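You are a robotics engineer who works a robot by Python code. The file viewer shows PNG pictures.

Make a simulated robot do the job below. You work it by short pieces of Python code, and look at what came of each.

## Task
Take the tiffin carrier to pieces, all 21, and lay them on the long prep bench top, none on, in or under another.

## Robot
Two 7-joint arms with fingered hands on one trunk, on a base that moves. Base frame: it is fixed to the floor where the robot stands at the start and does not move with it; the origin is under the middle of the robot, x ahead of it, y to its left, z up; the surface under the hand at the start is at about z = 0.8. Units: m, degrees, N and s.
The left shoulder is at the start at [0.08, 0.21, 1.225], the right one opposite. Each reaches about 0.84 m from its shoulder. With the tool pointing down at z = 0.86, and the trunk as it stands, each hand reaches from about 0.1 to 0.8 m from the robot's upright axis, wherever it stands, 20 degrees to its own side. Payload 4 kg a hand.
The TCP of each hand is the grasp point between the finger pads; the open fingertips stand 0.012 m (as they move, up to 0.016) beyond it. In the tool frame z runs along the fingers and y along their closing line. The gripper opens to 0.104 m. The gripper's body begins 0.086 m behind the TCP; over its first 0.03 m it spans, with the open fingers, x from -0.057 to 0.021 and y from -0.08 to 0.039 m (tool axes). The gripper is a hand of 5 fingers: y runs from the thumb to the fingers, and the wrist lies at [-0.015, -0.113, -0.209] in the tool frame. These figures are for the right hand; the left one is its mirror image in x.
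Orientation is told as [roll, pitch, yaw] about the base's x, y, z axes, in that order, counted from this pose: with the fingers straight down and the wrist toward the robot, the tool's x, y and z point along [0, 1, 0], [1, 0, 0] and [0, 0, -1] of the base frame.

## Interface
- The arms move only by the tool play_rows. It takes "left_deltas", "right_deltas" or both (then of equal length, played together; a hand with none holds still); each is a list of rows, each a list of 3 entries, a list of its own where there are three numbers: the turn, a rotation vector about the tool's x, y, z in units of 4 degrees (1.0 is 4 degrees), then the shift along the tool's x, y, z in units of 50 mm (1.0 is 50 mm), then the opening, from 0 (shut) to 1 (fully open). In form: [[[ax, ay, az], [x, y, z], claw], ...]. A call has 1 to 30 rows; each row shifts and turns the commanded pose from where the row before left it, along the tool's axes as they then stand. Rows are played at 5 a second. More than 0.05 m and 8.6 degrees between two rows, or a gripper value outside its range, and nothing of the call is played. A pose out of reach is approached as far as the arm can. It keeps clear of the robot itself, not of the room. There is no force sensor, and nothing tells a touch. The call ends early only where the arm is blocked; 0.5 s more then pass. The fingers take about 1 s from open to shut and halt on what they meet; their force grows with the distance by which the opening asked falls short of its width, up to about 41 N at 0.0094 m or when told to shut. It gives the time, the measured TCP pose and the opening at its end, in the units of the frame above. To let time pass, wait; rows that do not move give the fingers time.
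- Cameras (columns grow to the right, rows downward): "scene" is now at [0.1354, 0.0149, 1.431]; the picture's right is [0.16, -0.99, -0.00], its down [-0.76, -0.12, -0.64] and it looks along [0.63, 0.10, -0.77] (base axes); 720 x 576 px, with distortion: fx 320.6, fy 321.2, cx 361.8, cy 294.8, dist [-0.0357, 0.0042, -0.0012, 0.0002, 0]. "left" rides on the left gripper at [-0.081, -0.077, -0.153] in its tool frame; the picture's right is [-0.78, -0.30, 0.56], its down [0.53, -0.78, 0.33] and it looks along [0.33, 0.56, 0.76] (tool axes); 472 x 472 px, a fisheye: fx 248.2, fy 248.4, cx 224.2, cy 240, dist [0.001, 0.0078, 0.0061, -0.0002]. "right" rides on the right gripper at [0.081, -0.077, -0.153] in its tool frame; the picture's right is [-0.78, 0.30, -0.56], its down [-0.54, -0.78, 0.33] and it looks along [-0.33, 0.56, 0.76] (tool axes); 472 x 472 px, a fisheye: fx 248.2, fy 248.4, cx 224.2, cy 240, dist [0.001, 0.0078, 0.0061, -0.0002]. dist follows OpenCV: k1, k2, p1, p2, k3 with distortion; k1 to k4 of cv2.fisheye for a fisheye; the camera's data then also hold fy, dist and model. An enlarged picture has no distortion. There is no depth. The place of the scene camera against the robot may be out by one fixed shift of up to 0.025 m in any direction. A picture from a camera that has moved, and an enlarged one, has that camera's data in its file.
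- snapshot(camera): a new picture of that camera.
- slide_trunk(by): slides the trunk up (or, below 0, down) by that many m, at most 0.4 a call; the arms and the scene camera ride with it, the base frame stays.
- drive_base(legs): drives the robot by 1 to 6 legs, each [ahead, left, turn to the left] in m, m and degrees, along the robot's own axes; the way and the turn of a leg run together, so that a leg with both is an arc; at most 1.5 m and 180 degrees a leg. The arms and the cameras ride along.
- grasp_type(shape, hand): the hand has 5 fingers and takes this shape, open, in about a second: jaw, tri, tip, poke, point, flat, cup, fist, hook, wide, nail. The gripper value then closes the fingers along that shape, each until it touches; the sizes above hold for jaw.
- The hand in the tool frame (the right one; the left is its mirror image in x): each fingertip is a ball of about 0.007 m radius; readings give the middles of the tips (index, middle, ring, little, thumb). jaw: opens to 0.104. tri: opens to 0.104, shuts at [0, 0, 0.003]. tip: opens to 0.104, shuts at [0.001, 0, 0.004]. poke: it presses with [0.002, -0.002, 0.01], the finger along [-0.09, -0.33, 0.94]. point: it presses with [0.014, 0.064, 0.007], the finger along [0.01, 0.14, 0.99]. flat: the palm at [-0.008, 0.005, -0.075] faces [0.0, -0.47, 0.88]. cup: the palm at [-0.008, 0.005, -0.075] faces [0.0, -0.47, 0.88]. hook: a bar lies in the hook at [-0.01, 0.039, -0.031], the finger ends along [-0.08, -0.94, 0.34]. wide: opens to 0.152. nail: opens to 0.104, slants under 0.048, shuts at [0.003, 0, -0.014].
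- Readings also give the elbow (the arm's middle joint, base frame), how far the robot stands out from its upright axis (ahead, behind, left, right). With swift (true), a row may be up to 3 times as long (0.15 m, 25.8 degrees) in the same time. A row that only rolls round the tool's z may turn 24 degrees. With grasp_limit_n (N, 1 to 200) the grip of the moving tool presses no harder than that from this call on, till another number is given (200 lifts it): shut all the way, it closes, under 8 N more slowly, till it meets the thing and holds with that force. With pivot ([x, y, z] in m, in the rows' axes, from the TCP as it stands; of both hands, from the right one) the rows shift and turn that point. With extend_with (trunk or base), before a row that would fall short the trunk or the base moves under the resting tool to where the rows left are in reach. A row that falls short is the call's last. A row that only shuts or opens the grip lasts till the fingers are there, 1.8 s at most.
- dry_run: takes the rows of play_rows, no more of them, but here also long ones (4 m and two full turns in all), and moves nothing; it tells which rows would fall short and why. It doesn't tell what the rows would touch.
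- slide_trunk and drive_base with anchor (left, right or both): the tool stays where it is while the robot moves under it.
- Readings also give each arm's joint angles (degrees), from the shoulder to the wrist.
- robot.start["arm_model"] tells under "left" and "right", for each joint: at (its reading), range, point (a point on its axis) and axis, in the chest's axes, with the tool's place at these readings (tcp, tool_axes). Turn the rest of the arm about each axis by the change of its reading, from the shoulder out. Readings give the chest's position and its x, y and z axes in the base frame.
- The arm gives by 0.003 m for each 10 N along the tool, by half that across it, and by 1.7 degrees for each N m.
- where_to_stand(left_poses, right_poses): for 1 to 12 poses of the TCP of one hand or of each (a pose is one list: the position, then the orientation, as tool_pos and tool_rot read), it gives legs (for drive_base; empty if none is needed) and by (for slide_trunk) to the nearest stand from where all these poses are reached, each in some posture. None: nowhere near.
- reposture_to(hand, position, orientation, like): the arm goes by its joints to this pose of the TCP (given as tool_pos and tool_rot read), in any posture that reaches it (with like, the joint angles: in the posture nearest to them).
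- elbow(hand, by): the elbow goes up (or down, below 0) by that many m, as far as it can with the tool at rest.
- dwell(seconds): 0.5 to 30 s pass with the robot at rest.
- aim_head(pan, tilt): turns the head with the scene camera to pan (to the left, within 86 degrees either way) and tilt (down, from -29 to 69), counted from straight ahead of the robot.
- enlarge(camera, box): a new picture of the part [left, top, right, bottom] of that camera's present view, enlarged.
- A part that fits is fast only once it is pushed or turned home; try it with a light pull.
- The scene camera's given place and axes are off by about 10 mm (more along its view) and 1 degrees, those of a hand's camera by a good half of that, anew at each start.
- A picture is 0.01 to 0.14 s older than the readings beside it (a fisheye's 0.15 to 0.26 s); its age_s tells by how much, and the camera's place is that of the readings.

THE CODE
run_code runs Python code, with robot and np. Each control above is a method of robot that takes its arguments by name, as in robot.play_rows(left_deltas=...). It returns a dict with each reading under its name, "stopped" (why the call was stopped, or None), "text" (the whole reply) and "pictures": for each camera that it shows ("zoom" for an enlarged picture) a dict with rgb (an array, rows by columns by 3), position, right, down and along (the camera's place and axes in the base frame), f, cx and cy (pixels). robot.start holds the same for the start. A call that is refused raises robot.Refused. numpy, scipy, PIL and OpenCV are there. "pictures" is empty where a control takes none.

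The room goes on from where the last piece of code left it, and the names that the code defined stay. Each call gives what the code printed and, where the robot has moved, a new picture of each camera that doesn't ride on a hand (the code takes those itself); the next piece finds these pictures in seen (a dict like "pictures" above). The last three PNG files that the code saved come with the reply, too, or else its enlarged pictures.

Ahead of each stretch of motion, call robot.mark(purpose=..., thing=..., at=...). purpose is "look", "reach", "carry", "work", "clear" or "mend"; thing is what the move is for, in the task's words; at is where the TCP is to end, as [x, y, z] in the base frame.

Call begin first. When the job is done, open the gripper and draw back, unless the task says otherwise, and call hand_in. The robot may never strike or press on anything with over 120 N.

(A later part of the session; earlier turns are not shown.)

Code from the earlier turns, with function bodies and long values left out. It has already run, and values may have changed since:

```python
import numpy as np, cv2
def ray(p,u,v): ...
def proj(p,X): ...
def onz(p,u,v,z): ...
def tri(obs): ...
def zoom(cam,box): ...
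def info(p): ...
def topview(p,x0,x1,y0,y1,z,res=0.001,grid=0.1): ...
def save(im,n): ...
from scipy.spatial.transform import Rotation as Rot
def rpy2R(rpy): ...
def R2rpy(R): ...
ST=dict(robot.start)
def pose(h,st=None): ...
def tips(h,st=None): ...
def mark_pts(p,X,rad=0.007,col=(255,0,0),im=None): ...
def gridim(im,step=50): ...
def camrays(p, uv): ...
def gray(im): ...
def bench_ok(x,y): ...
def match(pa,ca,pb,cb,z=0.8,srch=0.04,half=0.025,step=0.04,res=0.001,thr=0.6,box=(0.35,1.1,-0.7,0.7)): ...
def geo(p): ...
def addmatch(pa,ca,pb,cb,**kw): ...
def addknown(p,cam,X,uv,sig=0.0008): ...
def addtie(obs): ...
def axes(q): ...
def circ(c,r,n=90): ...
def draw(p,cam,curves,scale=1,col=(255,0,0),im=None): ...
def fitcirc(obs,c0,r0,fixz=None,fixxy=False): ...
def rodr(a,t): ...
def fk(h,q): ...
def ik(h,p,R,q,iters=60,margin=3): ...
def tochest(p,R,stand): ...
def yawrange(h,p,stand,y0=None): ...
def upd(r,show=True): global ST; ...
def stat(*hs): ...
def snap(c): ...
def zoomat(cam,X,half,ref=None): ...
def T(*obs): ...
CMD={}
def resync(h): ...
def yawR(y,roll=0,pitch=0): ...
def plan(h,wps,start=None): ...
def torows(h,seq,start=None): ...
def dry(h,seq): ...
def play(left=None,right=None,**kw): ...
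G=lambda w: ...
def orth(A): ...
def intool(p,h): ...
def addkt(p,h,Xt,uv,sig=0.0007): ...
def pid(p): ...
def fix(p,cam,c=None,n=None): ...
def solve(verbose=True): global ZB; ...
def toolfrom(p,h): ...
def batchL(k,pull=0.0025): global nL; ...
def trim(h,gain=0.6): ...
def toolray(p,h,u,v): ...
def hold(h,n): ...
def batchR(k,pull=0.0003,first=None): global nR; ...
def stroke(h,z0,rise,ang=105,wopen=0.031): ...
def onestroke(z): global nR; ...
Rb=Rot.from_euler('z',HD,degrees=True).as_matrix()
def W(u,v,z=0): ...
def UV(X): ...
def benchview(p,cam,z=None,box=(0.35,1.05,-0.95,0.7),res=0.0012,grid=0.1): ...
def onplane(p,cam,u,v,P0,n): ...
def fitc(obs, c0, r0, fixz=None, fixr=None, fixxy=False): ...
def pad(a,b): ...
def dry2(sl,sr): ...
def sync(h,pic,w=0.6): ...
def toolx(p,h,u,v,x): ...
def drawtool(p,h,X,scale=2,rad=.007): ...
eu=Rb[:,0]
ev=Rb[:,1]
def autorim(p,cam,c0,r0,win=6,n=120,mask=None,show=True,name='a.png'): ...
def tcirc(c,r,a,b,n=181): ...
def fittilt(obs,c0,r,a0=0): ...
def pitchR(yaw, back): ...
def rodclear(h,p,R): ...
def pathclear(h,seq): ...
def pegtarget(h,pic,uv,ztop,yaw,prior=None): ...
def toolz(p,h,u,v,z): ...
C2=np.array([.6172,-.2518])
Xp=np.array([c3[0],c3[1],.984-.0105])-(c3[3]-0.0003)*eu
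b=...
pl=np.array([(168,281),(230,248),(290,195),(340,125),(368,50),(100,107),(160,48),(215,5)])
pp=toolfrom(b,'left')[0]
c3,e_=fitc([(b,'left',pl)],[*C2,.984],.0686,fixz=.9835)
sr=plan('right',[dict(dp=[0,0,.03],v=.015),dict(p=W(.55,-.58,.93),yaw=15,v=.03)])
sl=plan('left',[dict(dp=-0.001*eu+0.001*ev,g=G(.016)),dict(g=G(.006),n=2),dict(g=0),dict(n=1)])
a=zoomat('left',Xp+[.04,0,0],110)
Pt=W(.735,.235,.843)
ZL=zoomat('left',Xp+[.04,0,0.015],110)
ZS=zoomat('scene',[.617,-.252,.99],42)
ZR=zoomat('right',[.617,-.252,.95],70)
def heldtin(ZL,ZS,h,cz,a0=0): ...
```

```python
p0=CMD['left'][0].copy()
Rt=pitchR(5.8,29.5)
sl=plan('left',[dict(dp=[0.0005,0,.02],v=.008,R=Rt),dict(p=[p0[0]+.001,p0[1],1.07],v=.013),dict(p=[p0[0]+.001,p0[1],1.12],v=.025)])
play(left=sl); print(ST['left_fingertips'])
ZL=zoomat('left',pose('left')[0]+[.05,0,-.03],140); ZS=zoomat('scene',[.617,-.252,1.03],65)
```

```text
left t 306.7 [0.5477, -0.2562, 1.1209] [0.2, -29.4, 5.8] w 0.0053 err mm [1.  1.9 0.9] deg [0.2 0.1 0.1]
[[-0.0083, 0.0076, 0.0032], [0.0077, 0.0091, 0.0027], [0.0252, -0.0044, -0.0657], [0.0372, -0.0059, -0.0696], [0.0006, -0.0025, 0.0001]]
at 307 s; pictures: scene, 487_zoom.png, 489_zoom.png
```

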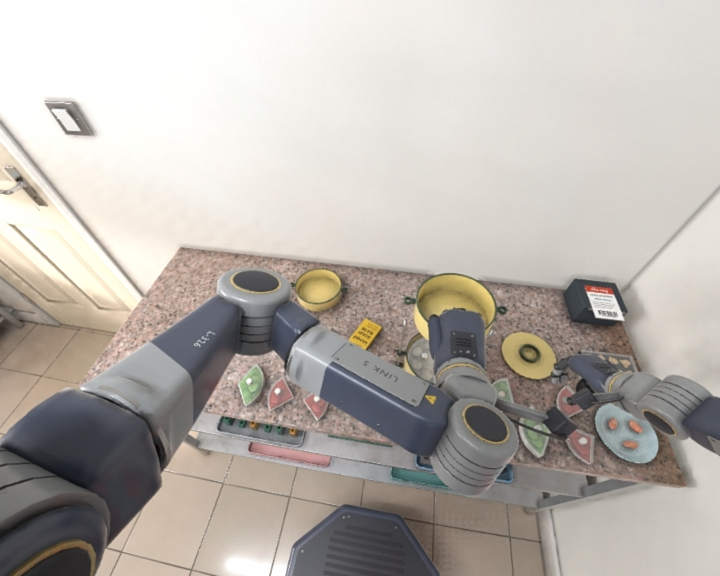

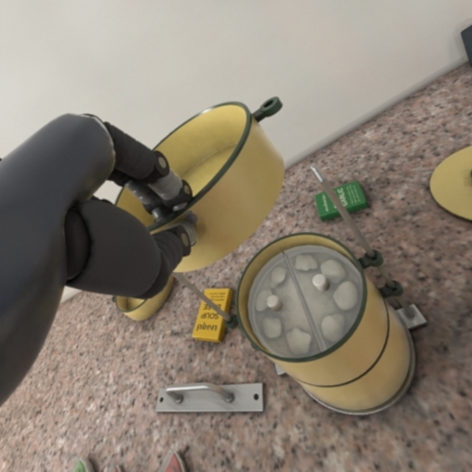

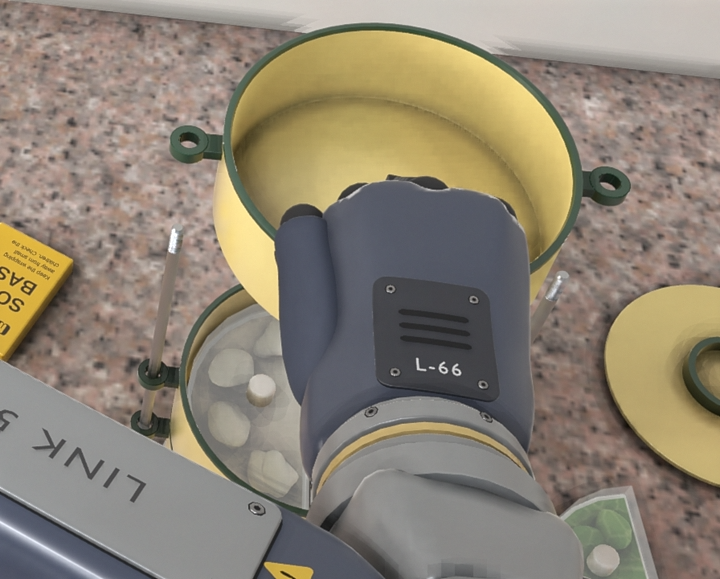

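```python
c,a_,b_=heldtin(ZL,ZS,'left',.007)
Pt=W(.733,.228,.8445); Rp=pitchR(22,30)
sl=plan('left',[dict(p=[p0[0]+.005,p0[1]+.03,1.13],v=.02),dict(p=[p0[0]+.02,p0[1]+.13,1.135],v=.035),dict(p=[.63,.12,1.09],R=pitchR(16,30),v=.04),dict(p=Pt+[-.025,-.03,.13],R=Rp,v=.04),dict(p=Pt+[0,0,.035],v=.03)])
dry('left',sl+plan('left',[dict(p=Pt)],start=sl[-1]))
```

```text
25 84 centre [ 0.6167 -0.2495  1.1323] rel [ 0.0685 -0.0007  0.012 ] sag 0.8 side -0.5 res 0.0001
every row is in reach
left fingertips at the last pose, as now bent (base frame): [[0.718, 0.296, 0.844], [0.712, 0.311, 0.845], [0.664, 0.31, 0.898], [0.656, 0.319, 0.9], [0.704, 0.299, 0.841]]
at 307 s; pictures: scene
```

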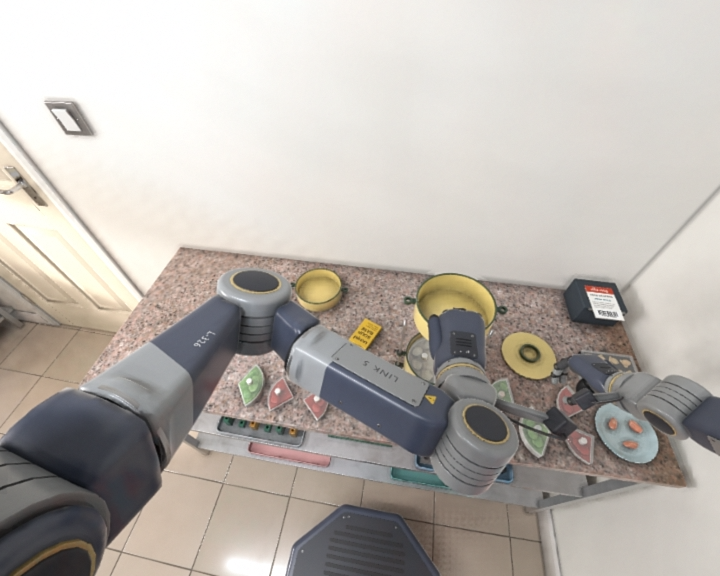

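```python
Pt=W(.733,.228,.8395)
play(left=sl); print(ST['left_fingertips'])
ZL=zoomat('left',pose('left')[0]+[.05,0,-.01],120); ZS=zoomat('scene',pose('left')[0]+[.06,.03,0],50); ZS3=zoomat('scene',[.617,-.252,.94],38)
```

```text
left t 311.4 [0.7061, 0.3012, 0.8773] [-0.4, -29.7, 22.3] w 0.0056 err mm [-0.1  0.3 -2.2] deg [-0.4  0.1  0.1]
[[-0.0085, 0.0069, 0.0028], [0.0091, 0.008, 0.0014], [0.0252, -0.0044, -0.0657], [0.0372, -0.0059, -0.0696], [0.0006, -0.0025, 0.0001]]
at 311 s; pictures: scene, 495_zoom.png, 497_zoom.png, 499_zoom.png
```

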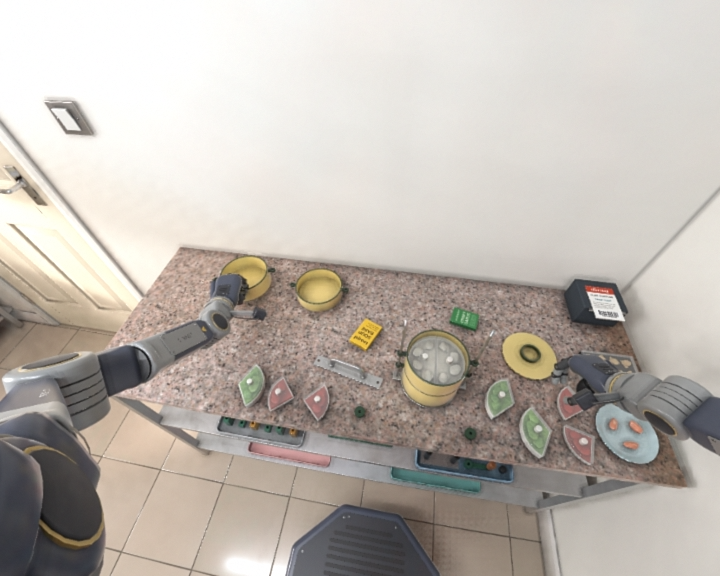

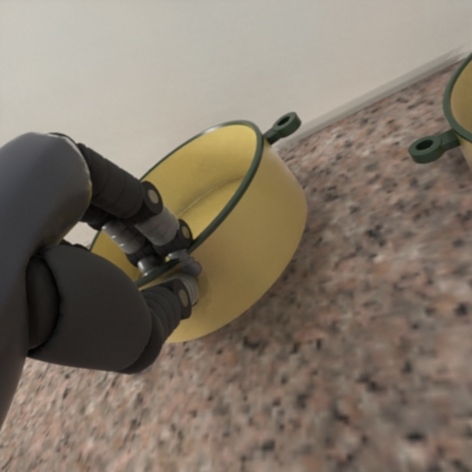

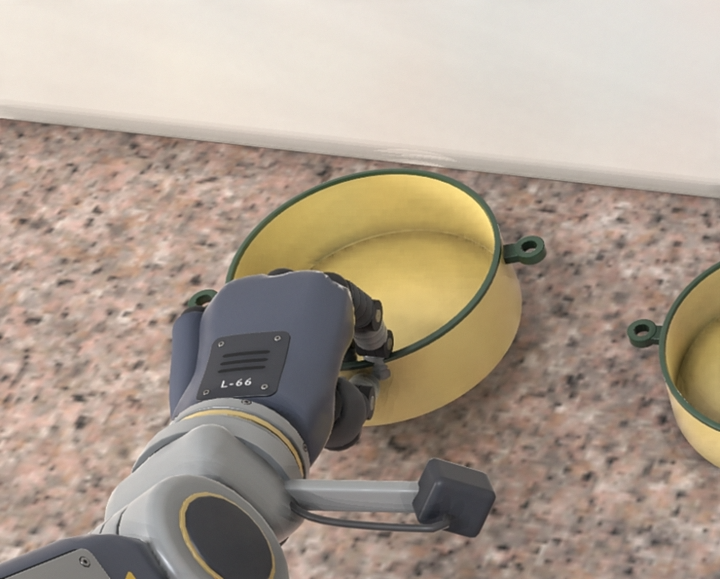

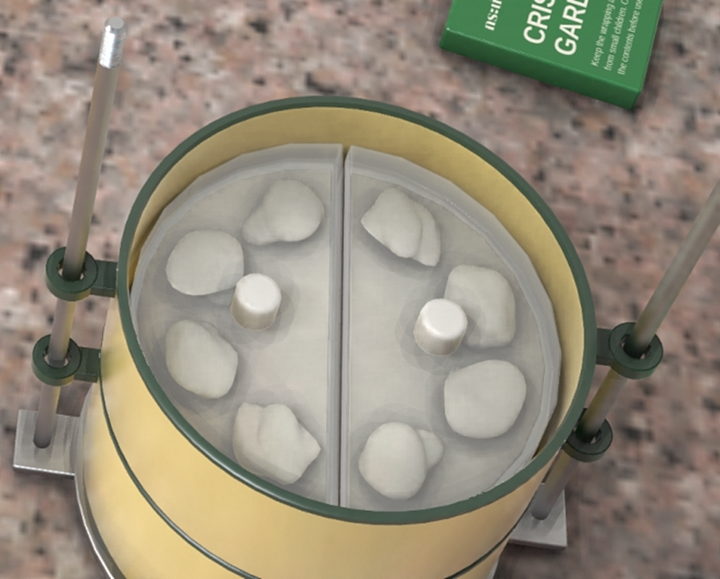

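```python
q=fix(ZS3,'scene')
pegpx={'l':(258,292),'r':(443,316)}
rp=autorim(ZS3,'scene',[*C2,.936],.0686,win=16); rim3,e_=fitc([(ZS3,'scene',rp)],[*C2,.936],.0686,fixr=.0686); print(len(rp),rim3,e_)
rim3b,e_=fitc([(ZS3,'scene',rp)],[*C2,.936],.0686,fixr=.0686,fixxy=True); print(rim3b,e_)
for z in (.928,.930,.932,.934):
    Ps={k:onz(q,*v,z) for k,v in pegpx.items()}; c=np.mean(list(Ps.values()),0); print(z,c,[round(np.linalg.norm(p-c),4) for p in Ps.values()],[round(np.degrees(np.arctan2(*(p-c)[1::-1])),1) for p in Ps.values()])
print('rod tip',onz(q,114,22,1.0585),'base',onz(q,42,442,.8065),onz(q,540,514,.8065))
PEG={k:onz(q,*v,.931) for k,v in pegpx.items()}
for k,h,ys in(('l','right',(-10,0,6,15,25)),('r','left',(-15,-5,6,15,25))):
    print(k,h,[(y,rodclear(h,PEG[k]-[0,0,.002],yawR(y))) for y in ys])
```

```text
102 [ 0.6161 -0.2513  0.9369  0.0686] 0.0004
[ 0.6172 -0.2518  0.935   0.0686] 0.0007
0.928 [ 0.6184 -0.2515  0.928 ] [np.float64(0.0275), np.float64(0.0275)] [np.float64(96.5), np.float64(-83.5)]
0.93 [ 0.6172 -0.2512  0.93  ] [np.float64(0.0274), np.float64(0.0274)] [np.float64(96.5), np.float64(-83.5)]
0.932 [ 0.6161 -0.251   0.932 ] [np.float64(0.0273), np.float64(0.0273)] [np.float64(96.5), np.float64(-83.5)]
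0.934 [ 0.6149 -0.2508  0.934 ] [np.float64(0.0272), np.float64(0.0272)] [np.float64(96.5), np.float64(-83.5)]
rod tip [ 0.6094 -0.168   1.0585] base [ 0.6086 -0.1688  0.8065] [ 0.6263 -0.3354  0.8065]
l right [(-10, (0.0307, 15, 0)), (0, (0.0316, 15, 0)), (6, (0.0315, 15, 0)), (15, (0.0301, 15, 0)), (25, (0.0268, 15, 0))]
r left [(-15, (0.0272, 15, 1)), (-5, (0.0306, 15, 1)), (6, (0.0326, 15, 1)), (15, (0.0325, 15, 1)), (25, (0.0307, 15, 1))]
at 311 s; pictures: none, as the robot has not moved
```

```python
S6=snap('scene'); save(benchview(S6,'scene',z=.81,box=(0.38,1.0,-0.92,0.62),res=0.0011),'a.png')
Cc=np.array([.6168,-.2513,0])
def lean(yaw,a): # lean about the closing line; a>0 moves the wrist toward base-left of the finger direction
    d=np.array([np.cos(np.radians(yaw)),np.sin(np.radians(yaw)),0]); return Rot.from_rotvec(-np.radians(a)*d).as_matrix()@yawR(yaw)
print('left half by left hand',[(y,a,rodclear('left',PEG['l']-[0,0,.002],lean(y,a))[0]) for y in(6,20,-10) for a in(0,-8,-12,-16)])
for nm,ang in(('r',-84),('fl',156),('bl',36),('l',96),('fr',-144),('br',-24)):
    p=Cc+[.035*np.cos(np.radians(ang)),.035*np.sin(np.radians(ang)),.874]
    for h in('left','right'):
        out=[]
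        for y in range(-100,101,10):
            off=abs((y-ang+180)%360-180)
            if off<60 or off>130: continue
            out.append((y,round(rodclear(h,p,yawR(y))[0]*1000)))
        print(nm,h,out)
```

```text
left half by left hand [(6, 0, -0.003), (6, -8, 0.0086), (6, -12, 0.0121), (6, -16, 0.0157), (20, 0, -0.0061), (20, -8, 0.0047), (20, -12, 0.0084), (20, -16, 0.0124), (-10, 0, -0.0031), (-10, -8, 0.0115), (-10, -12, 0.0186), (-10, -16, 0.0216)]
r left [(-20, 18), (-10, 22), (0, 24), (10, 25), (20, 24), (30, 22), (40, 18)]
r right [(-20, -17), (-10, -13), (0, -11), (10, -10), (20, -10), (30, -12), (40, -15)]
fl left [(-100, -38), (-90, -34), (-80, -23), (30, 13), (40, 15), (50, 7), (60, -10), (70, -14), (80, -4), (90, 3)]
fl right [(-100, -21), (-90, -11), (-80, -4), (30, 27), (40, 20), (50, 15), (60, 13), (70, 5), (80, -11), (90, -27)]
bl left [(-90, -3), (-80, -9), (-70, -18), (-60, -29), (-50, -39), (-40, -34), (-30, -22), (100, -29)]
bl right [(-90, -20), (-80, -32), (-70, -41), (-60, -30), (-50, -20), (-40, -10), (-30, -4), (100, 1)]
l left [(-30, -16), (-20, -12), (-10, -11), (0, -10), (10, -11), (20, -13), (30, -17)]
l right [(-30, 17), (-20, 21), (-10, 23), (0, 24), (10, 24), (20, 22), (30, 18)]
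fr left [(-80, -30), (-70, -14), (-60, 2), (-50, 14), (-40, 15), (-30, 19), (-20, 26), (90, -3), (100, -9)]
fr right [(-80, 0), (-70, -2), (-60, -12), (-50, -12), (-40, 4), (-30, 16), (-20, 14), (90, -21), (100, -32)]
br left [(-100, -4), (-90, 3), (40, -3), (50, -10), (60, -18), (70, -29), (80, -39), (90, -34), (100, -22)]
br right [(-100, -10), (-90, -26), (40, -20), (50, -31), (60, -42), (70, -31), (80, -21), (90, -11), (100, -4)]
at 311 s; pictures: a.png
```

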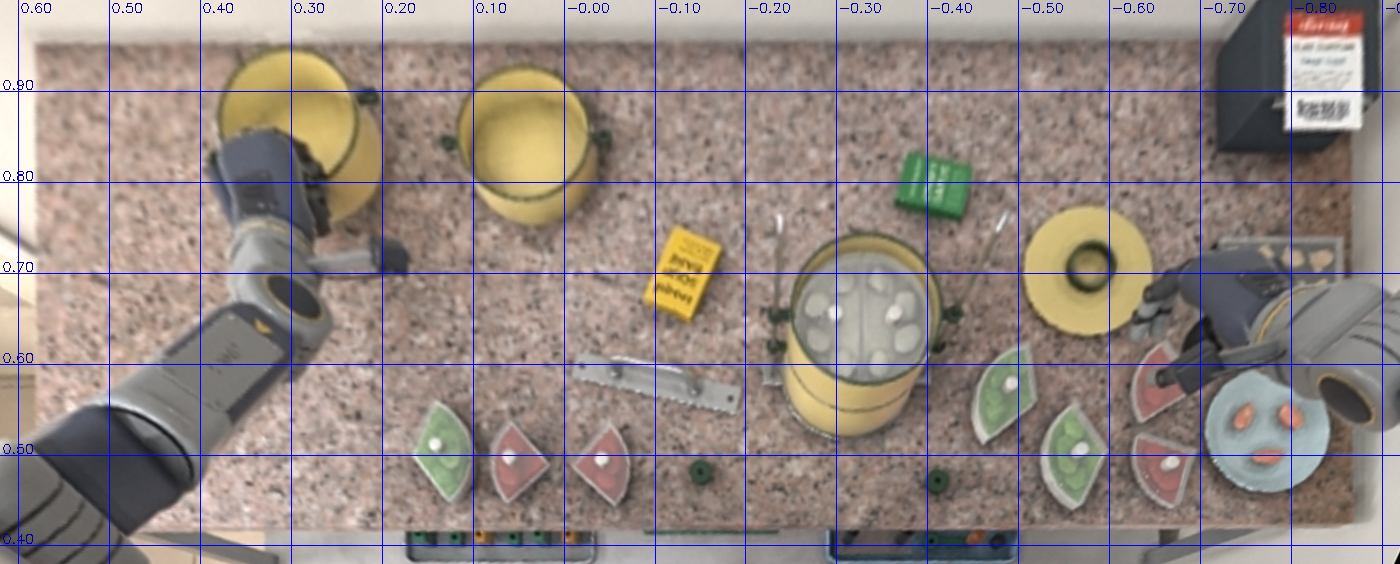

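```python
import glob,os
fs=sorted(glob.glob('*.png')); print(fs[-75:])
```

```text
['a.png', 'b.png', 'c.png', 'l0.png', 'r0.png', 's0.png', 't_l.png', 't_r.png', 't_s.png']
at 311 s; pictures: none, as the robot has not moved
```

```python
CMD['left'][0]=0.5*(CMD['left'][0]+toolfrom(ZL,'left')[0])
robot.mark(purpose='carry',thing='second tin',at=np.round(Pt,3).tolist())
play(left=plan('left',[dict(p=Pt+[0,0,.01],v=.011),dict(p=Pt,v=.003),dict(g=G(.012),n=2),dict(g=G(.028))]))
print(ST['left_fingertips'])
a=zoomat('left',pose('left')[0]+[.05,0,-.01],100); b=zoomat('scene',W(.53,-.56,.82),60)
```

```text
left t 314.9 [0.7065, 0.3002, 0.8379] [-0.3, -29.8, 22.3] w 0.0291 err mm [ 0.3 -0.7 -1.6] deg [-0.3  0.1  0.2]
[[-0.009, 0.0198, 0.0027], [0.0092, 0.0215, 0.0039], [0.025, -0.007, -0.0562], [0.0363, -0.0079, -0.0627], [0.0001, -0.0218, 0.0037]]
at 315 s; pictures: scene, 504_zoom.png, 506_zoom.png
```

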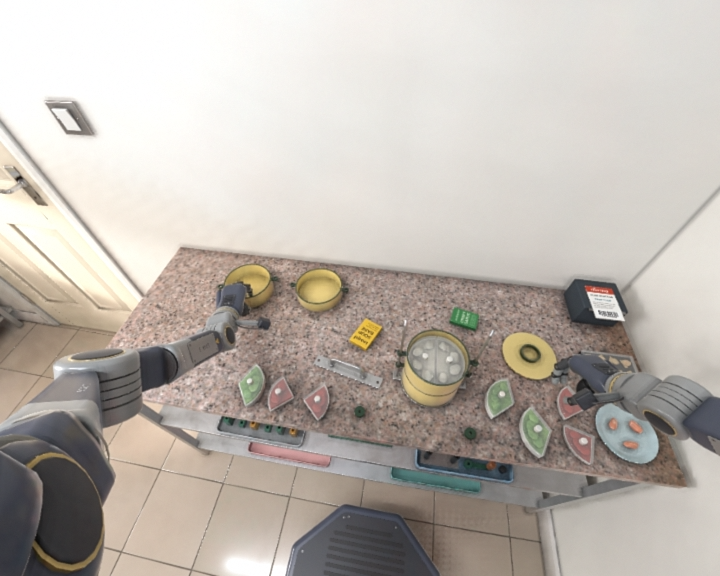

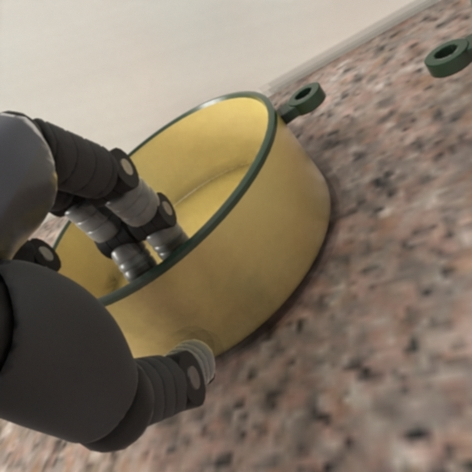

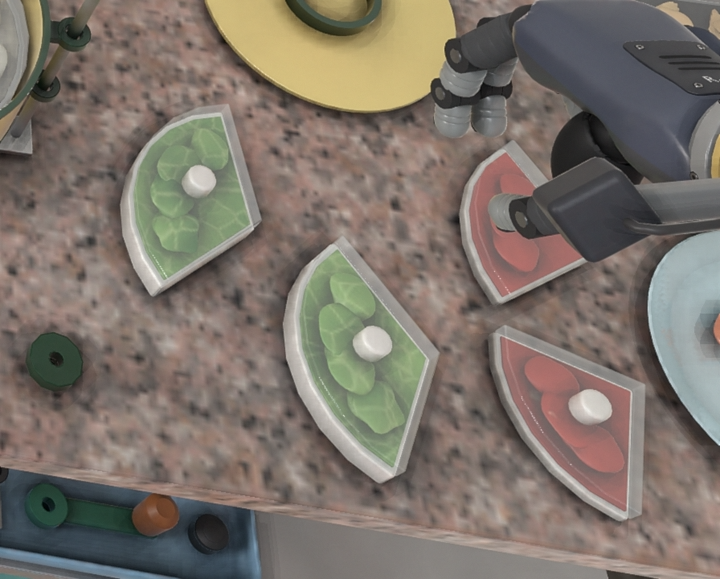

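```python
Pr=PEG['r']
robot.mark(purpose='reach',thing='first half tub',at=np.round(Pr,3).tolist())
sl=plan('left',[dict(dp=[0,0,.04],v=.014),dict(p=W(.64,.15,.95),R=pitchR(16,18),v=.035),dict(p=W(.50,-.08,1.0),R=pitchR(8,4),v=.04),dict(p=W(.485,-.24,1.0),yaw=6,v=.04),dict(p=W(.53,-.325,.99),g=G(.025),v=.035),dict(p=Pr+[-.008,0,.045],v=.03),dict(p=Pr+[0,0,.032],v=.02)])
print(len(sl),pathclear('left',sl)); dry('left',sl)
play(left=sl)
ZL=zoomat('left',Pr+[0,0,.01],70); ZS=zoomat('scene',[.617,-.252,.94],38); print(toolfrom(ZL,'left')[0])
```

```text
26 (0.0326, 15, 1, 25)
every row is in reach
left fingertips at the last pose, as now bent (base frame): [[0.642, -0.286, 0.962], [0.64, -0.268, 0.961], [0.611, -0.255, 1.021], [0.609, -0.244, 1.027], [0.598, -0.281, 0.962]]
left t 321.1 [0.6193, -0.2803, 0.9657] [-0.1, -0.2, 6.3] w 0.0259 err mm [-0.4 -2.   2.7] deg [-0.1 -0.2  0.3]
[ 0.62   -0.2801  0.966 ]
at 321 s; pictures: scene, 511_zoom.png, 513_zoom.png
```

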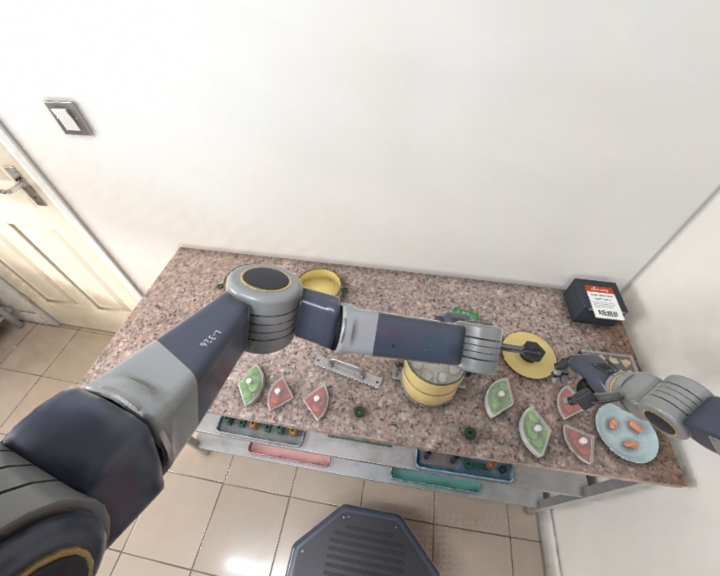

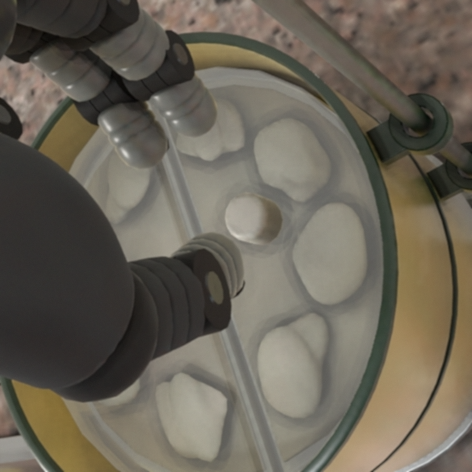

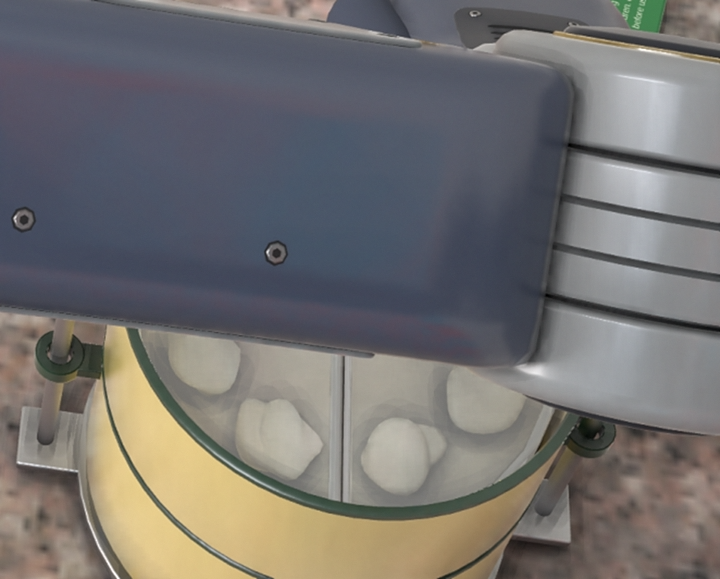

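```python
print(T((ZL,'left',244,218),(ZS3,'scene',*pegpx['r'])))
sync('left',ZL); X=onz(fix(ZL,'left'),244,218,.931)+[0,0,-.0022]-0.0007*eu+0.0003*ev; print(X,Pr)
play(left=plan('left',[dict(p=X+[0,0,.012],yaw=6,v=.012),dict(p=X,v=.005)]))
b=zoomat('left',X,40); save(drawtool(b,'left',ST['left_fingertips'],2),'a.png'); print(ST['left_fingertips'])
```

```text
(array([ 0.6192, -0.2783,  0.9314]), [0.0003, 0.0003])
[ 0.6182 -0.2781  0.9288] [ 0.6197 -0.2783  0.931 ]
left t 322.6 [0.618, -0.276, 0.9271] [0.0, -0.1, 5.8] w 0.026 err mm [-0.2  2.1 -1.7] deg [ 0.  -0.1 -0.2]
[[-0.0088, 0.0195, 0.0038], [0.0092, 0.0202, 0.0034], [0.025, -0.007, -0.0562], [0.0363, -0.0079, -0.0627], [0.0001, -0.0195, 0.0034]]
at 323 s; pictures: scene, a.png
```

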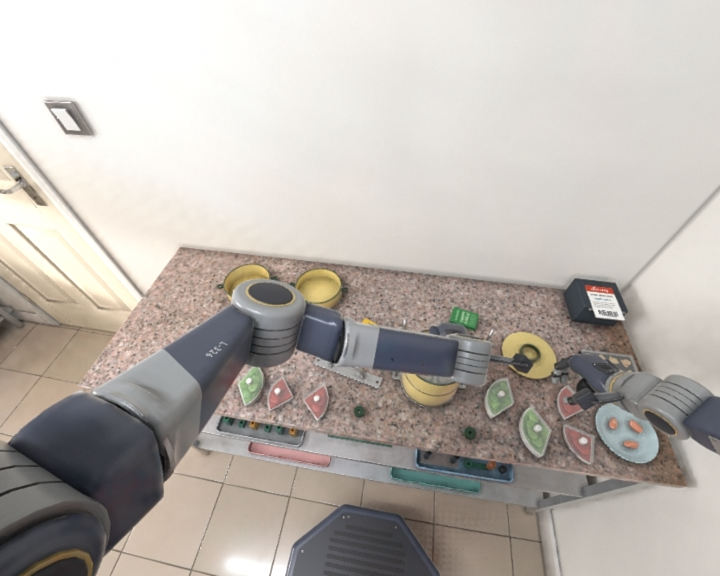

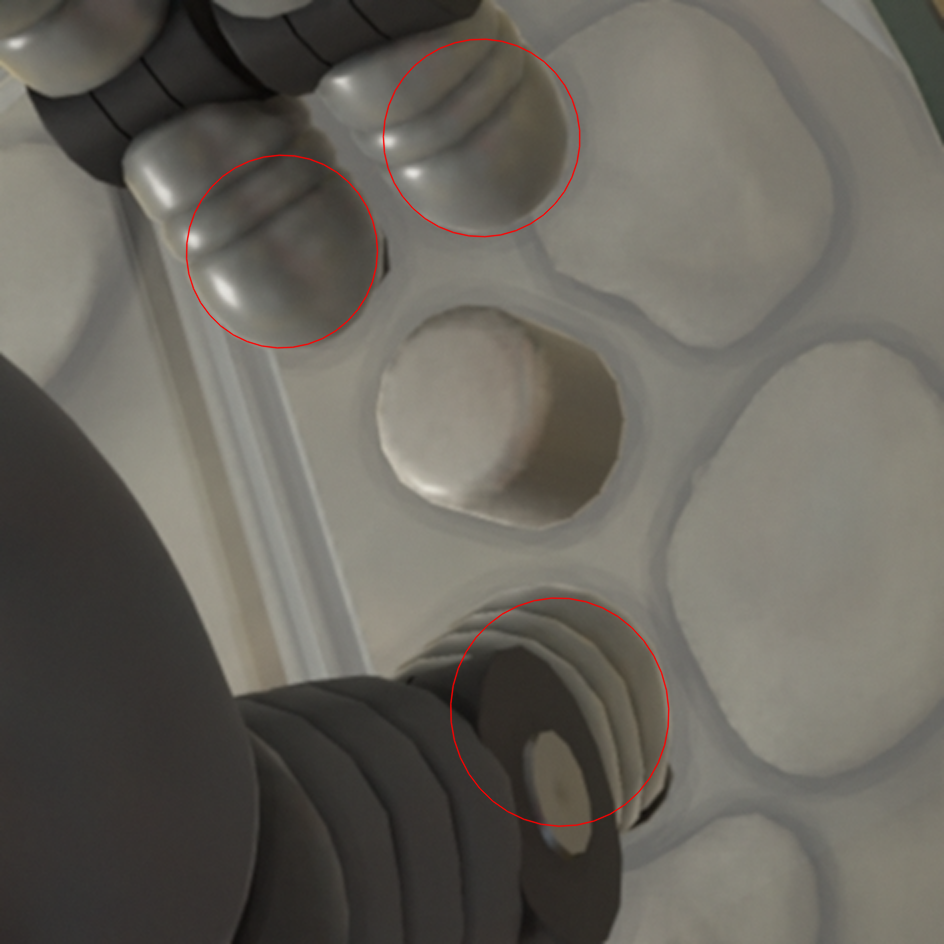

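```python
for zt in(-.001,-.0025,-.004): print(zt,toolz(b,'left',231,201,zt),toolz(b,'left',272,214,zt+.0135))
t=toolz(b,'left',231,201,-.003)
d=CMD['left'][1]@np.array([t[0]+0.0003,t[1]-0.0008,0]); print(d)
play(left=plan('left',[dict(dp=d,g=G(.02)),dict(g=0),dict(n=1)]),grasp_limit_n=16)
print(ST['left_fingertips']); b=zoomat('left',X,40)
```

```text
-0.001 [-0.0028  0.0003 -0.001 ] [-0.0016  0.0017  0.0125]
-0.0025 [-0.0036 -0.0004 -0.0025] [-0.0023  0.0011  0.011 ]
-0.004 [-0.0043 -0.0011 -0.004 ] [-0.003   0.0004  0.0095]
[-0.001  -0.0036  0.    ]
left t 323.7 [0.618, -0.2812, 0.9282] [0.0, -0.1, 5.8] w 0.0157 err mm [ 0.8  0.6 -0.6] deg [ 0.  -0.1 -0.2]
[[-0.0082, 0.0107, 0.0027], [0.0092, 0.0129, 0.0023], [0.0256, -0.0073, -0.0623], [0.0366, -0.0073, -0.068], [-0.0007, -0.0077, -0.0011]]
at 324 s; pictures: scene, 521_zoom.png
```

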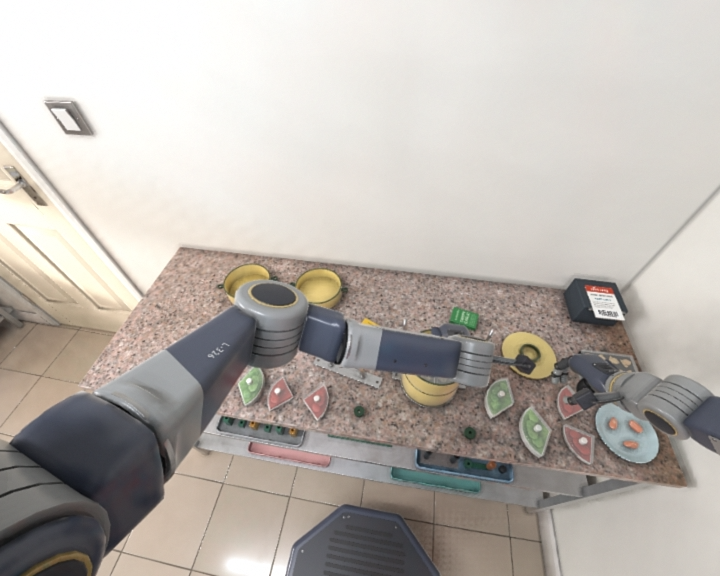

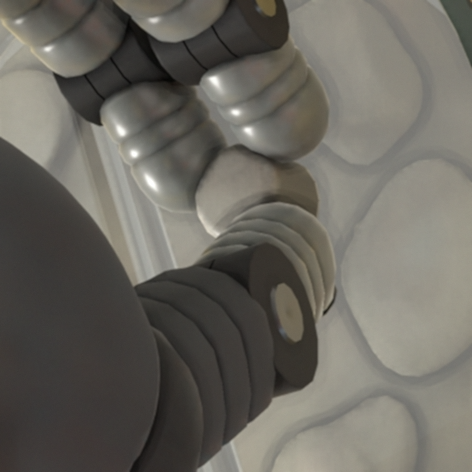

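```python
play(left=plan('left',[dict(dp=[0,0,.002],n=2),dict(n=1)]))
print(ST['left_fingertips']); b=zoomat('left',X,40); c=zoomat('left',X,90); ZR=zoomat('right',X,40)
```

```text
left t 324.4 [0.6182, -0.2823, 0.9267] [0.0, -0.1, 5.8] w 0.0138 err mm [ 1.  -0.5 -4.1] deg [ 0.  -0.1 -0.2]
[[-0.0078, 0.0109, 0.0026], [0.0076, 0.0124, 0.0033], [0.0251, -0.0046, -0.0654], [0.0371, -0.0064, -0.0706], [-0.0013, -0.0086, 0.0012]]
at 324 s; pictures: scene, 525_zoom.png, 527_zoom.png, 529_zoom.png
```

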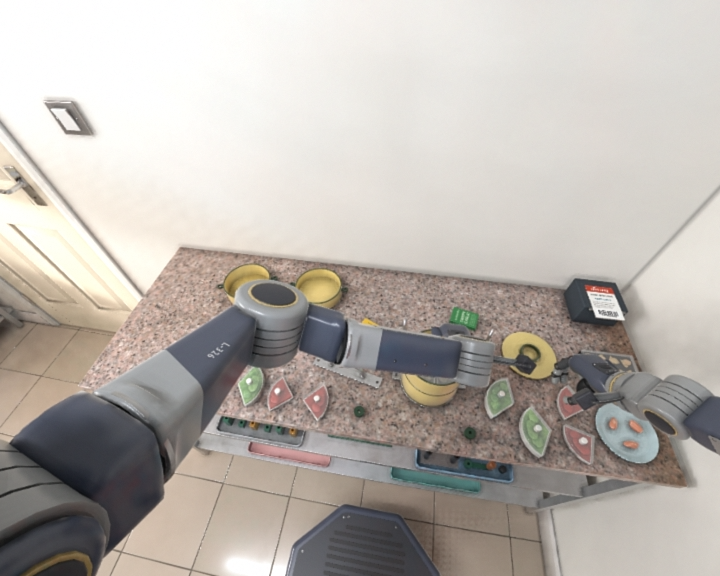

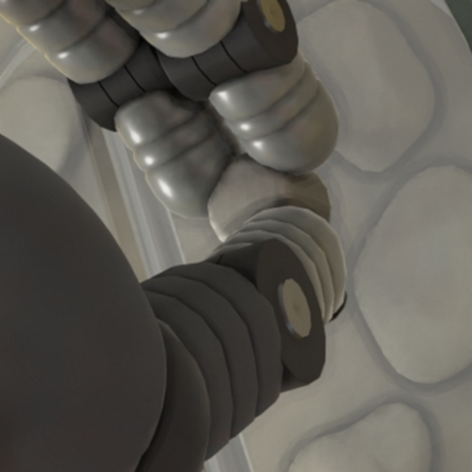

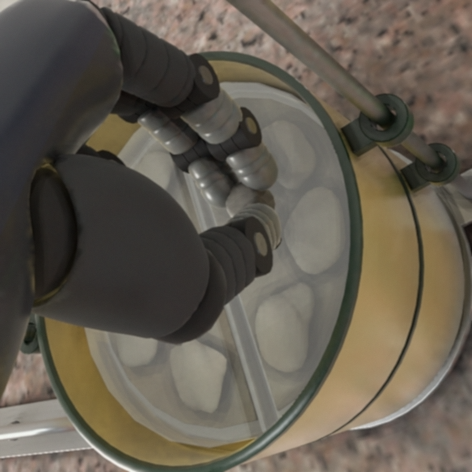

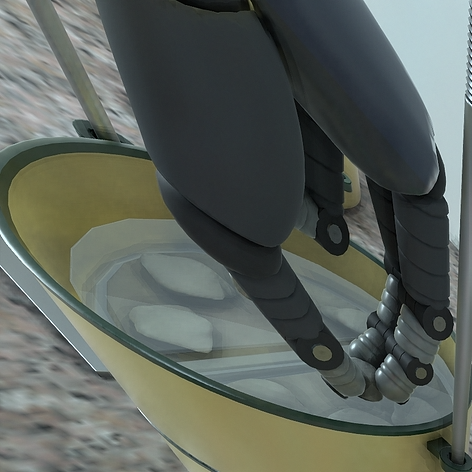

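```python
ZR=zoom('right',[int(x) for x in np.r_[proj(fix(snap('right'),'right'),X+[0,0,-.002])[0]-[14,2],proj(fix(snap('right'),'right'),X+[0,0,-.002])[0]+[22,34]]]) if False else None
Rf=snap('right'); uv=proj(fix(Rf,'right'),X+[0,0,-.003])[0]; print(uv)
ZR=zoom('right',[max(0,uv[0]-18),uv[1]-18,max(0,uv[0]-18)+36,uv[1]+18])
print(toolfrom(c,'left')[0])
```

```text
[53.2    78.6841]
[ 0.6177 -0.2817  0.9276]
at 324 s; pictures: 532_zoom.png
```

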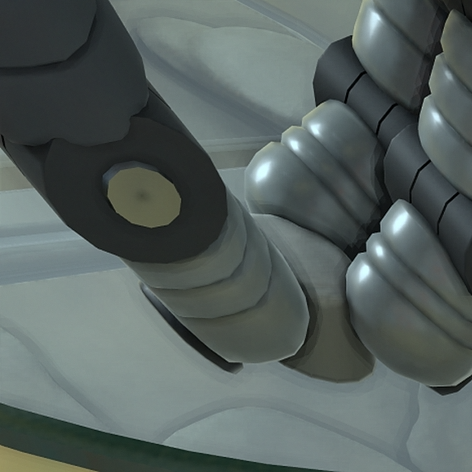

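```python
CMD['left'][0]=np.array([.6178,-.2818,.9277])
P=W(.64,.09,.8485)
robot.mark(purpose='carry',thing='first half tub',at=np.round(P,3).tolist())
play(left=plan('left',[dict(dp=[0,0,.008],v=.004),dict(dp=[0,0,.014],v=.007)]))
print(ST['left_fingertips']); c=zoomat('left',pose('left')[0],90); ZR=zoomat('right',X,40)
```

```text
left t 325.7 [0.6181, -0.2802, 0.9516] [0.0, -0.1, 5.8] w 0.0132 err mm [0.3 1.6 1.9] deg [ 0.  -0.1 -0.2]
[[-0.0078, 0.0109, 0.0026], [0.0093, 0.0128, 0.0032], [0.0249, -0.0037, -0.0658], [0.0371, -0.0064, -0.0706], [-0.0013, -0.0086, 0.0012]]
at 326 s; pictures: scene, 535_zoom.png, 537_zoom.png
```

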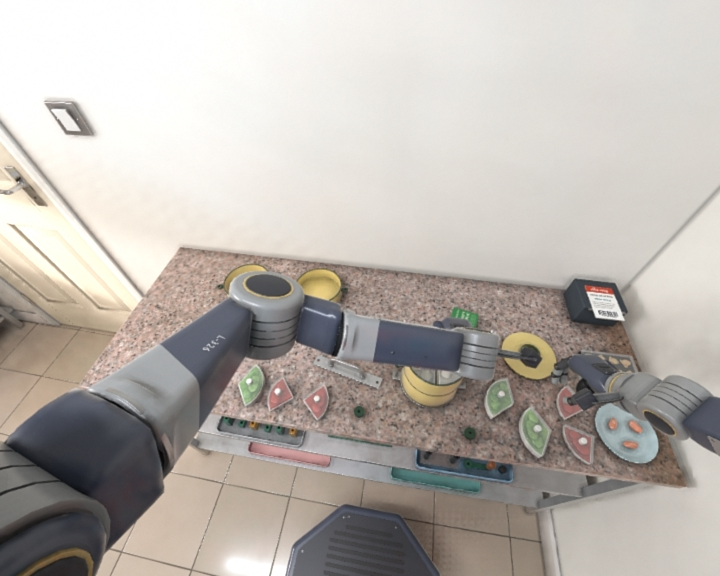

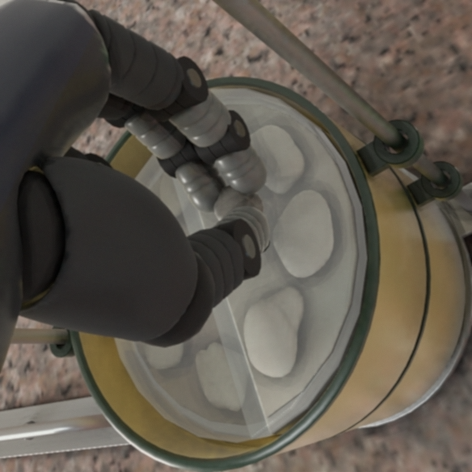

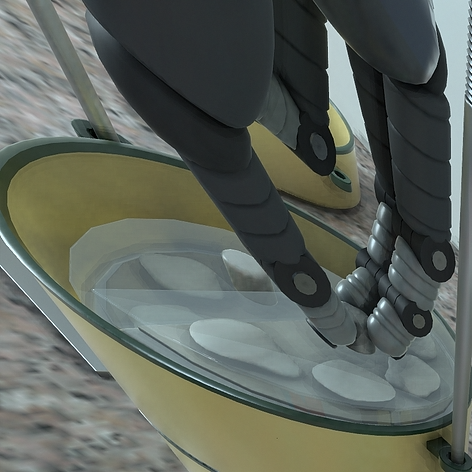

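```python
P=W(.65,.048,.8475)
p0=CMD['left'][0].copy()
sl=plan('left',[dict(p=[p0[0],p0[1]+.003,.985],v=.012),dict(p=[p0[0]-.005,p0[1]+.005,1.005],v=.02),dict(p=W(.49,-.32,1.012),v=.03),dict(p=W(.47,-.24,1.012),v=.035),dict(p=W(.49,-.11,1.0),v=.038),dict(p=W(.63,.035,.95),v=.038),dict(p=P+[0,0,.04],v=.03),dict(p=P+[0,0,.025],n=2)])
print(len(sl),pathclear('left',sl)); dry('left',sl)
play(left=sl); print(ST['left_fingertips'])
ZL=zoomat('left',P,110); ZS3b=zoomat('scene',[.617,-.252,.92],38); print(toolfrom(ZL,'left')[0])
```

```text
27 (0.03, 15, 1, 0)
every row is in reach
left fingertips at the last pose, as now bent (base frame): [[0.654, 0.108, 0.871], [0.654, 0.125, 0.871], [0.635, 0.139, 0.94], [0.632, 0.151, 0.945], [0.634, 0.113, 0.873]]
left t 331.5 [0.6417, 0.114, 0.8735] [-0.3, 0.3, 5.8] w 0.0103 err mm [-0.1  0.6  1. ] deg [-0.3  0.3 -0.2]
[[-0.0084, 0.0091, 0.0021], [0.008, 0.0134, 0.0041], [0.0249, -0.0037, -0.0658], [0.0371, -0.0064, -0.0706], [0.0001, -0.0073, 0.0012]]
[0.6413 0.1151 0.873 ]
at 331 s; pictures: scene, 542_zoom.png, 544_zoom.png
```

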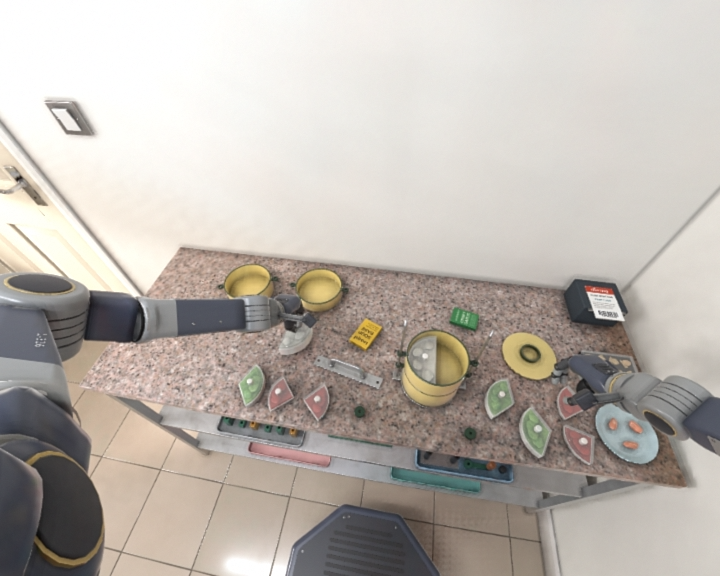

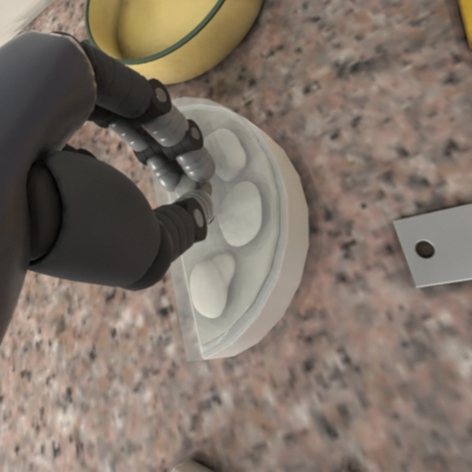

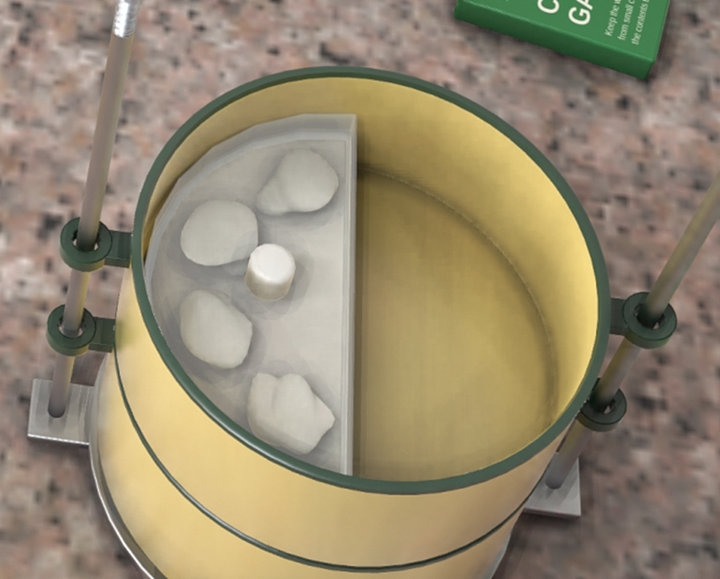

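```python
fl,e_=fitc([(ZS3b,'scene',[(362,168),(420,185),(480,230),(530,295),(553,360),(555,410)])],[.6165,-.2513,.883],.0672,fixr=.0672,fixxy=True); print(fl,e_)
r4,e_=fitc([(ZS3b,'scene',[(118,370),(160,465),(250,542),(360,567),(470,548)])],[.6165,-.2513,.881],.0703,fixr=.0703,fixxy=True); print(r4,e_)
P[2]=0.8025+(0.9277-0.8835)-0.0003; print(P)
play(left=plan('left',[dict(p=P+[0,0,.01],v=.008),dict(p=P,v=.003),dict(n=1)]))
a=zoomat('left',P,90)
play(left=plan('left',[dict(g=G(.016),n=2),dict(g=G(.028))]))
b=zoomat('left',P,90); save(np.hstack([a['rgb'],b['rgb']]),'a.png')
```

```text
[ 0.6165 -0.2513  0.8825  0.0672] 0.0009
[ 0.6165 -0.2513  0.8796  0.0703] 0.0009
[0.6418 0.1134 0.8464]
left t 333.1 [0.6433, 0.1153, 0.8498] [-0.3, 0.1, 5.8] w 0.0117 err mm [1.5 1.9 3.4] deg [-0.3  0.1 -0.2]
left t 334.8 [0.6428, 0.1157, 0.8493] [-0.2, 0.2, 5.9] w 0.0332 err mm [1.  2.3 2.9] deg [-0.2  0.2 -0.1]
at 335 s; pictures: scene, a.png
```

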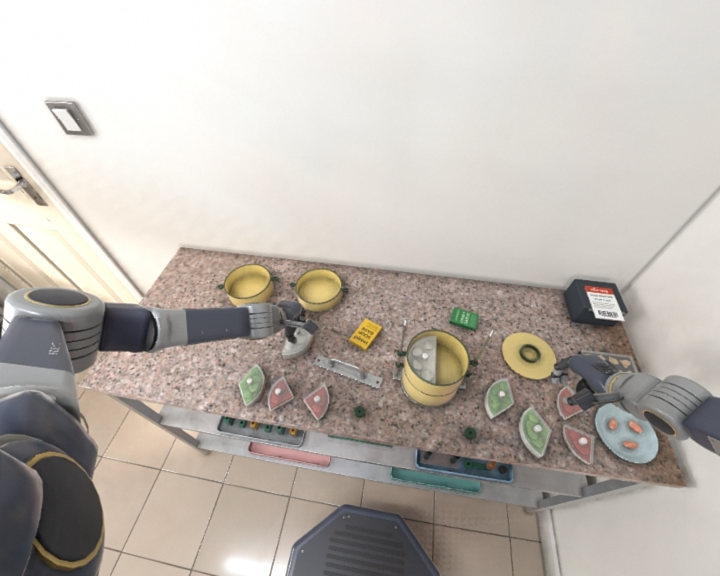

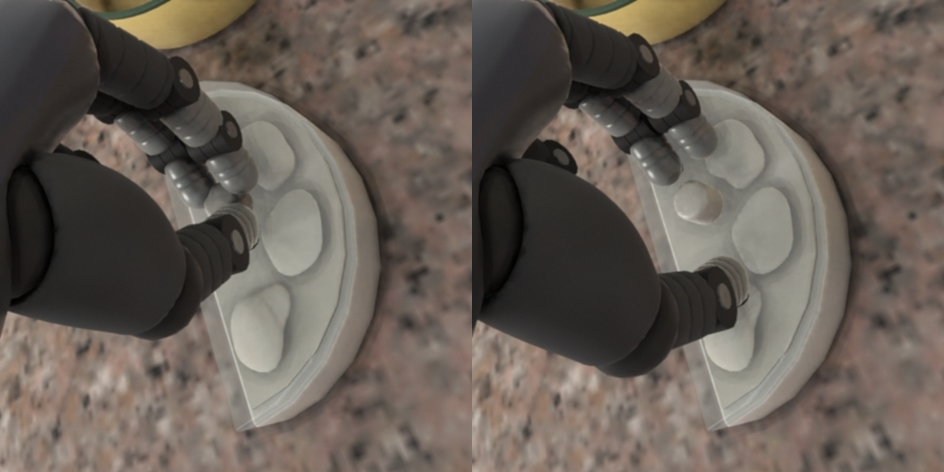

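```python
trim('left')
Pl=onz(fix(ZS3b,'scene'),272,260,.931); print(Pl,PEG['l'])
Rl=lean(-8,-10)
robot.mark(purpose='reach',thing='second half tub',at=np.round(Pl,3).tolist())
sl=plan('left',[dict(dp=[0,0,.04],v=.02),dict(p=W(.56,-.03,.96),yaw=2,v=.035),dict(p=W(.485,-.18,1.0),R=lean(-4,-5),v=.04),dict(p=W(.49,-.28,1.0),R=Rl,g=G(.024),v=.035),dict(p=Pl+[-.01,-.012,.045],v=.03),dict(p=Pl+[0,-.002,.030],v=.012),dict(n=1)])
print(len(sl),pathclear('left',sl),rodclear('left',Pl-[0,0,.002],Rl)); dry('left',sl+plan('left',[dict(p=Pl)],start=sl[-1]))
```

```text
[ 0.614  -0.2239  0.931 ] [ 0.6135 -0.224   0.931 ]
21 (0.0176, 16, 0, 19) (0.0151, 16, 0)
every row is in reach
left fingertips at the last pose, as now bent (base frame): [[0.637, -0.234, 0.925], [0.637, -0.217, 0.928], [0.61, -0.208, 0.991], [0.609, -0.198, 0.997], [0.588, -0.219, 0.927]]
at 335 s; pictures: scene
```

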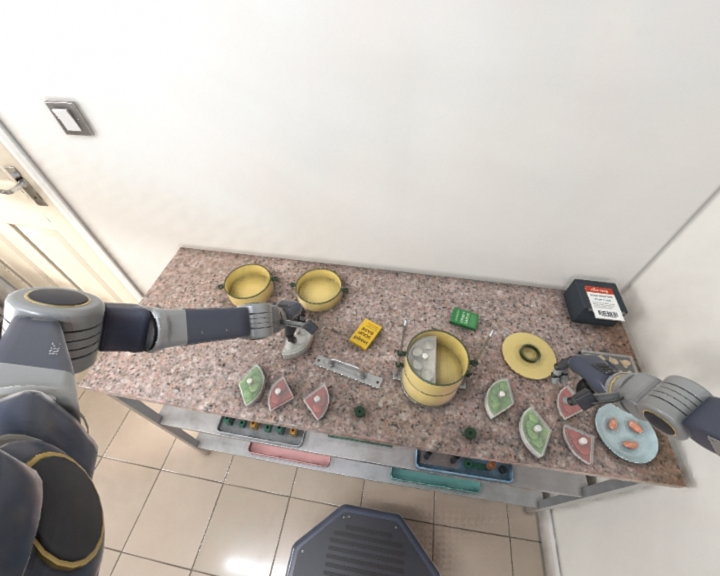

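```python
play(left=sl)
ZL=zoomat('left',Pl+[0,0,.01],70); ZS=zoomat('scene',[.61,-.21,.99],45); print(toolfrom(ZL,'left')[0])
```

```text
left t 339.5 [0.6129, -0.2246, 0.9594] [9.9, 0.3, -8.1] w 0.0238 err mm [-1.1  1.3 -1.6] deg [-0.1  0.3 -0.1]
[ 0.6133 -0.2238  0.9602]
at 340 s; pictures: scene, 557_zoom.png, 559_zoom.png
```

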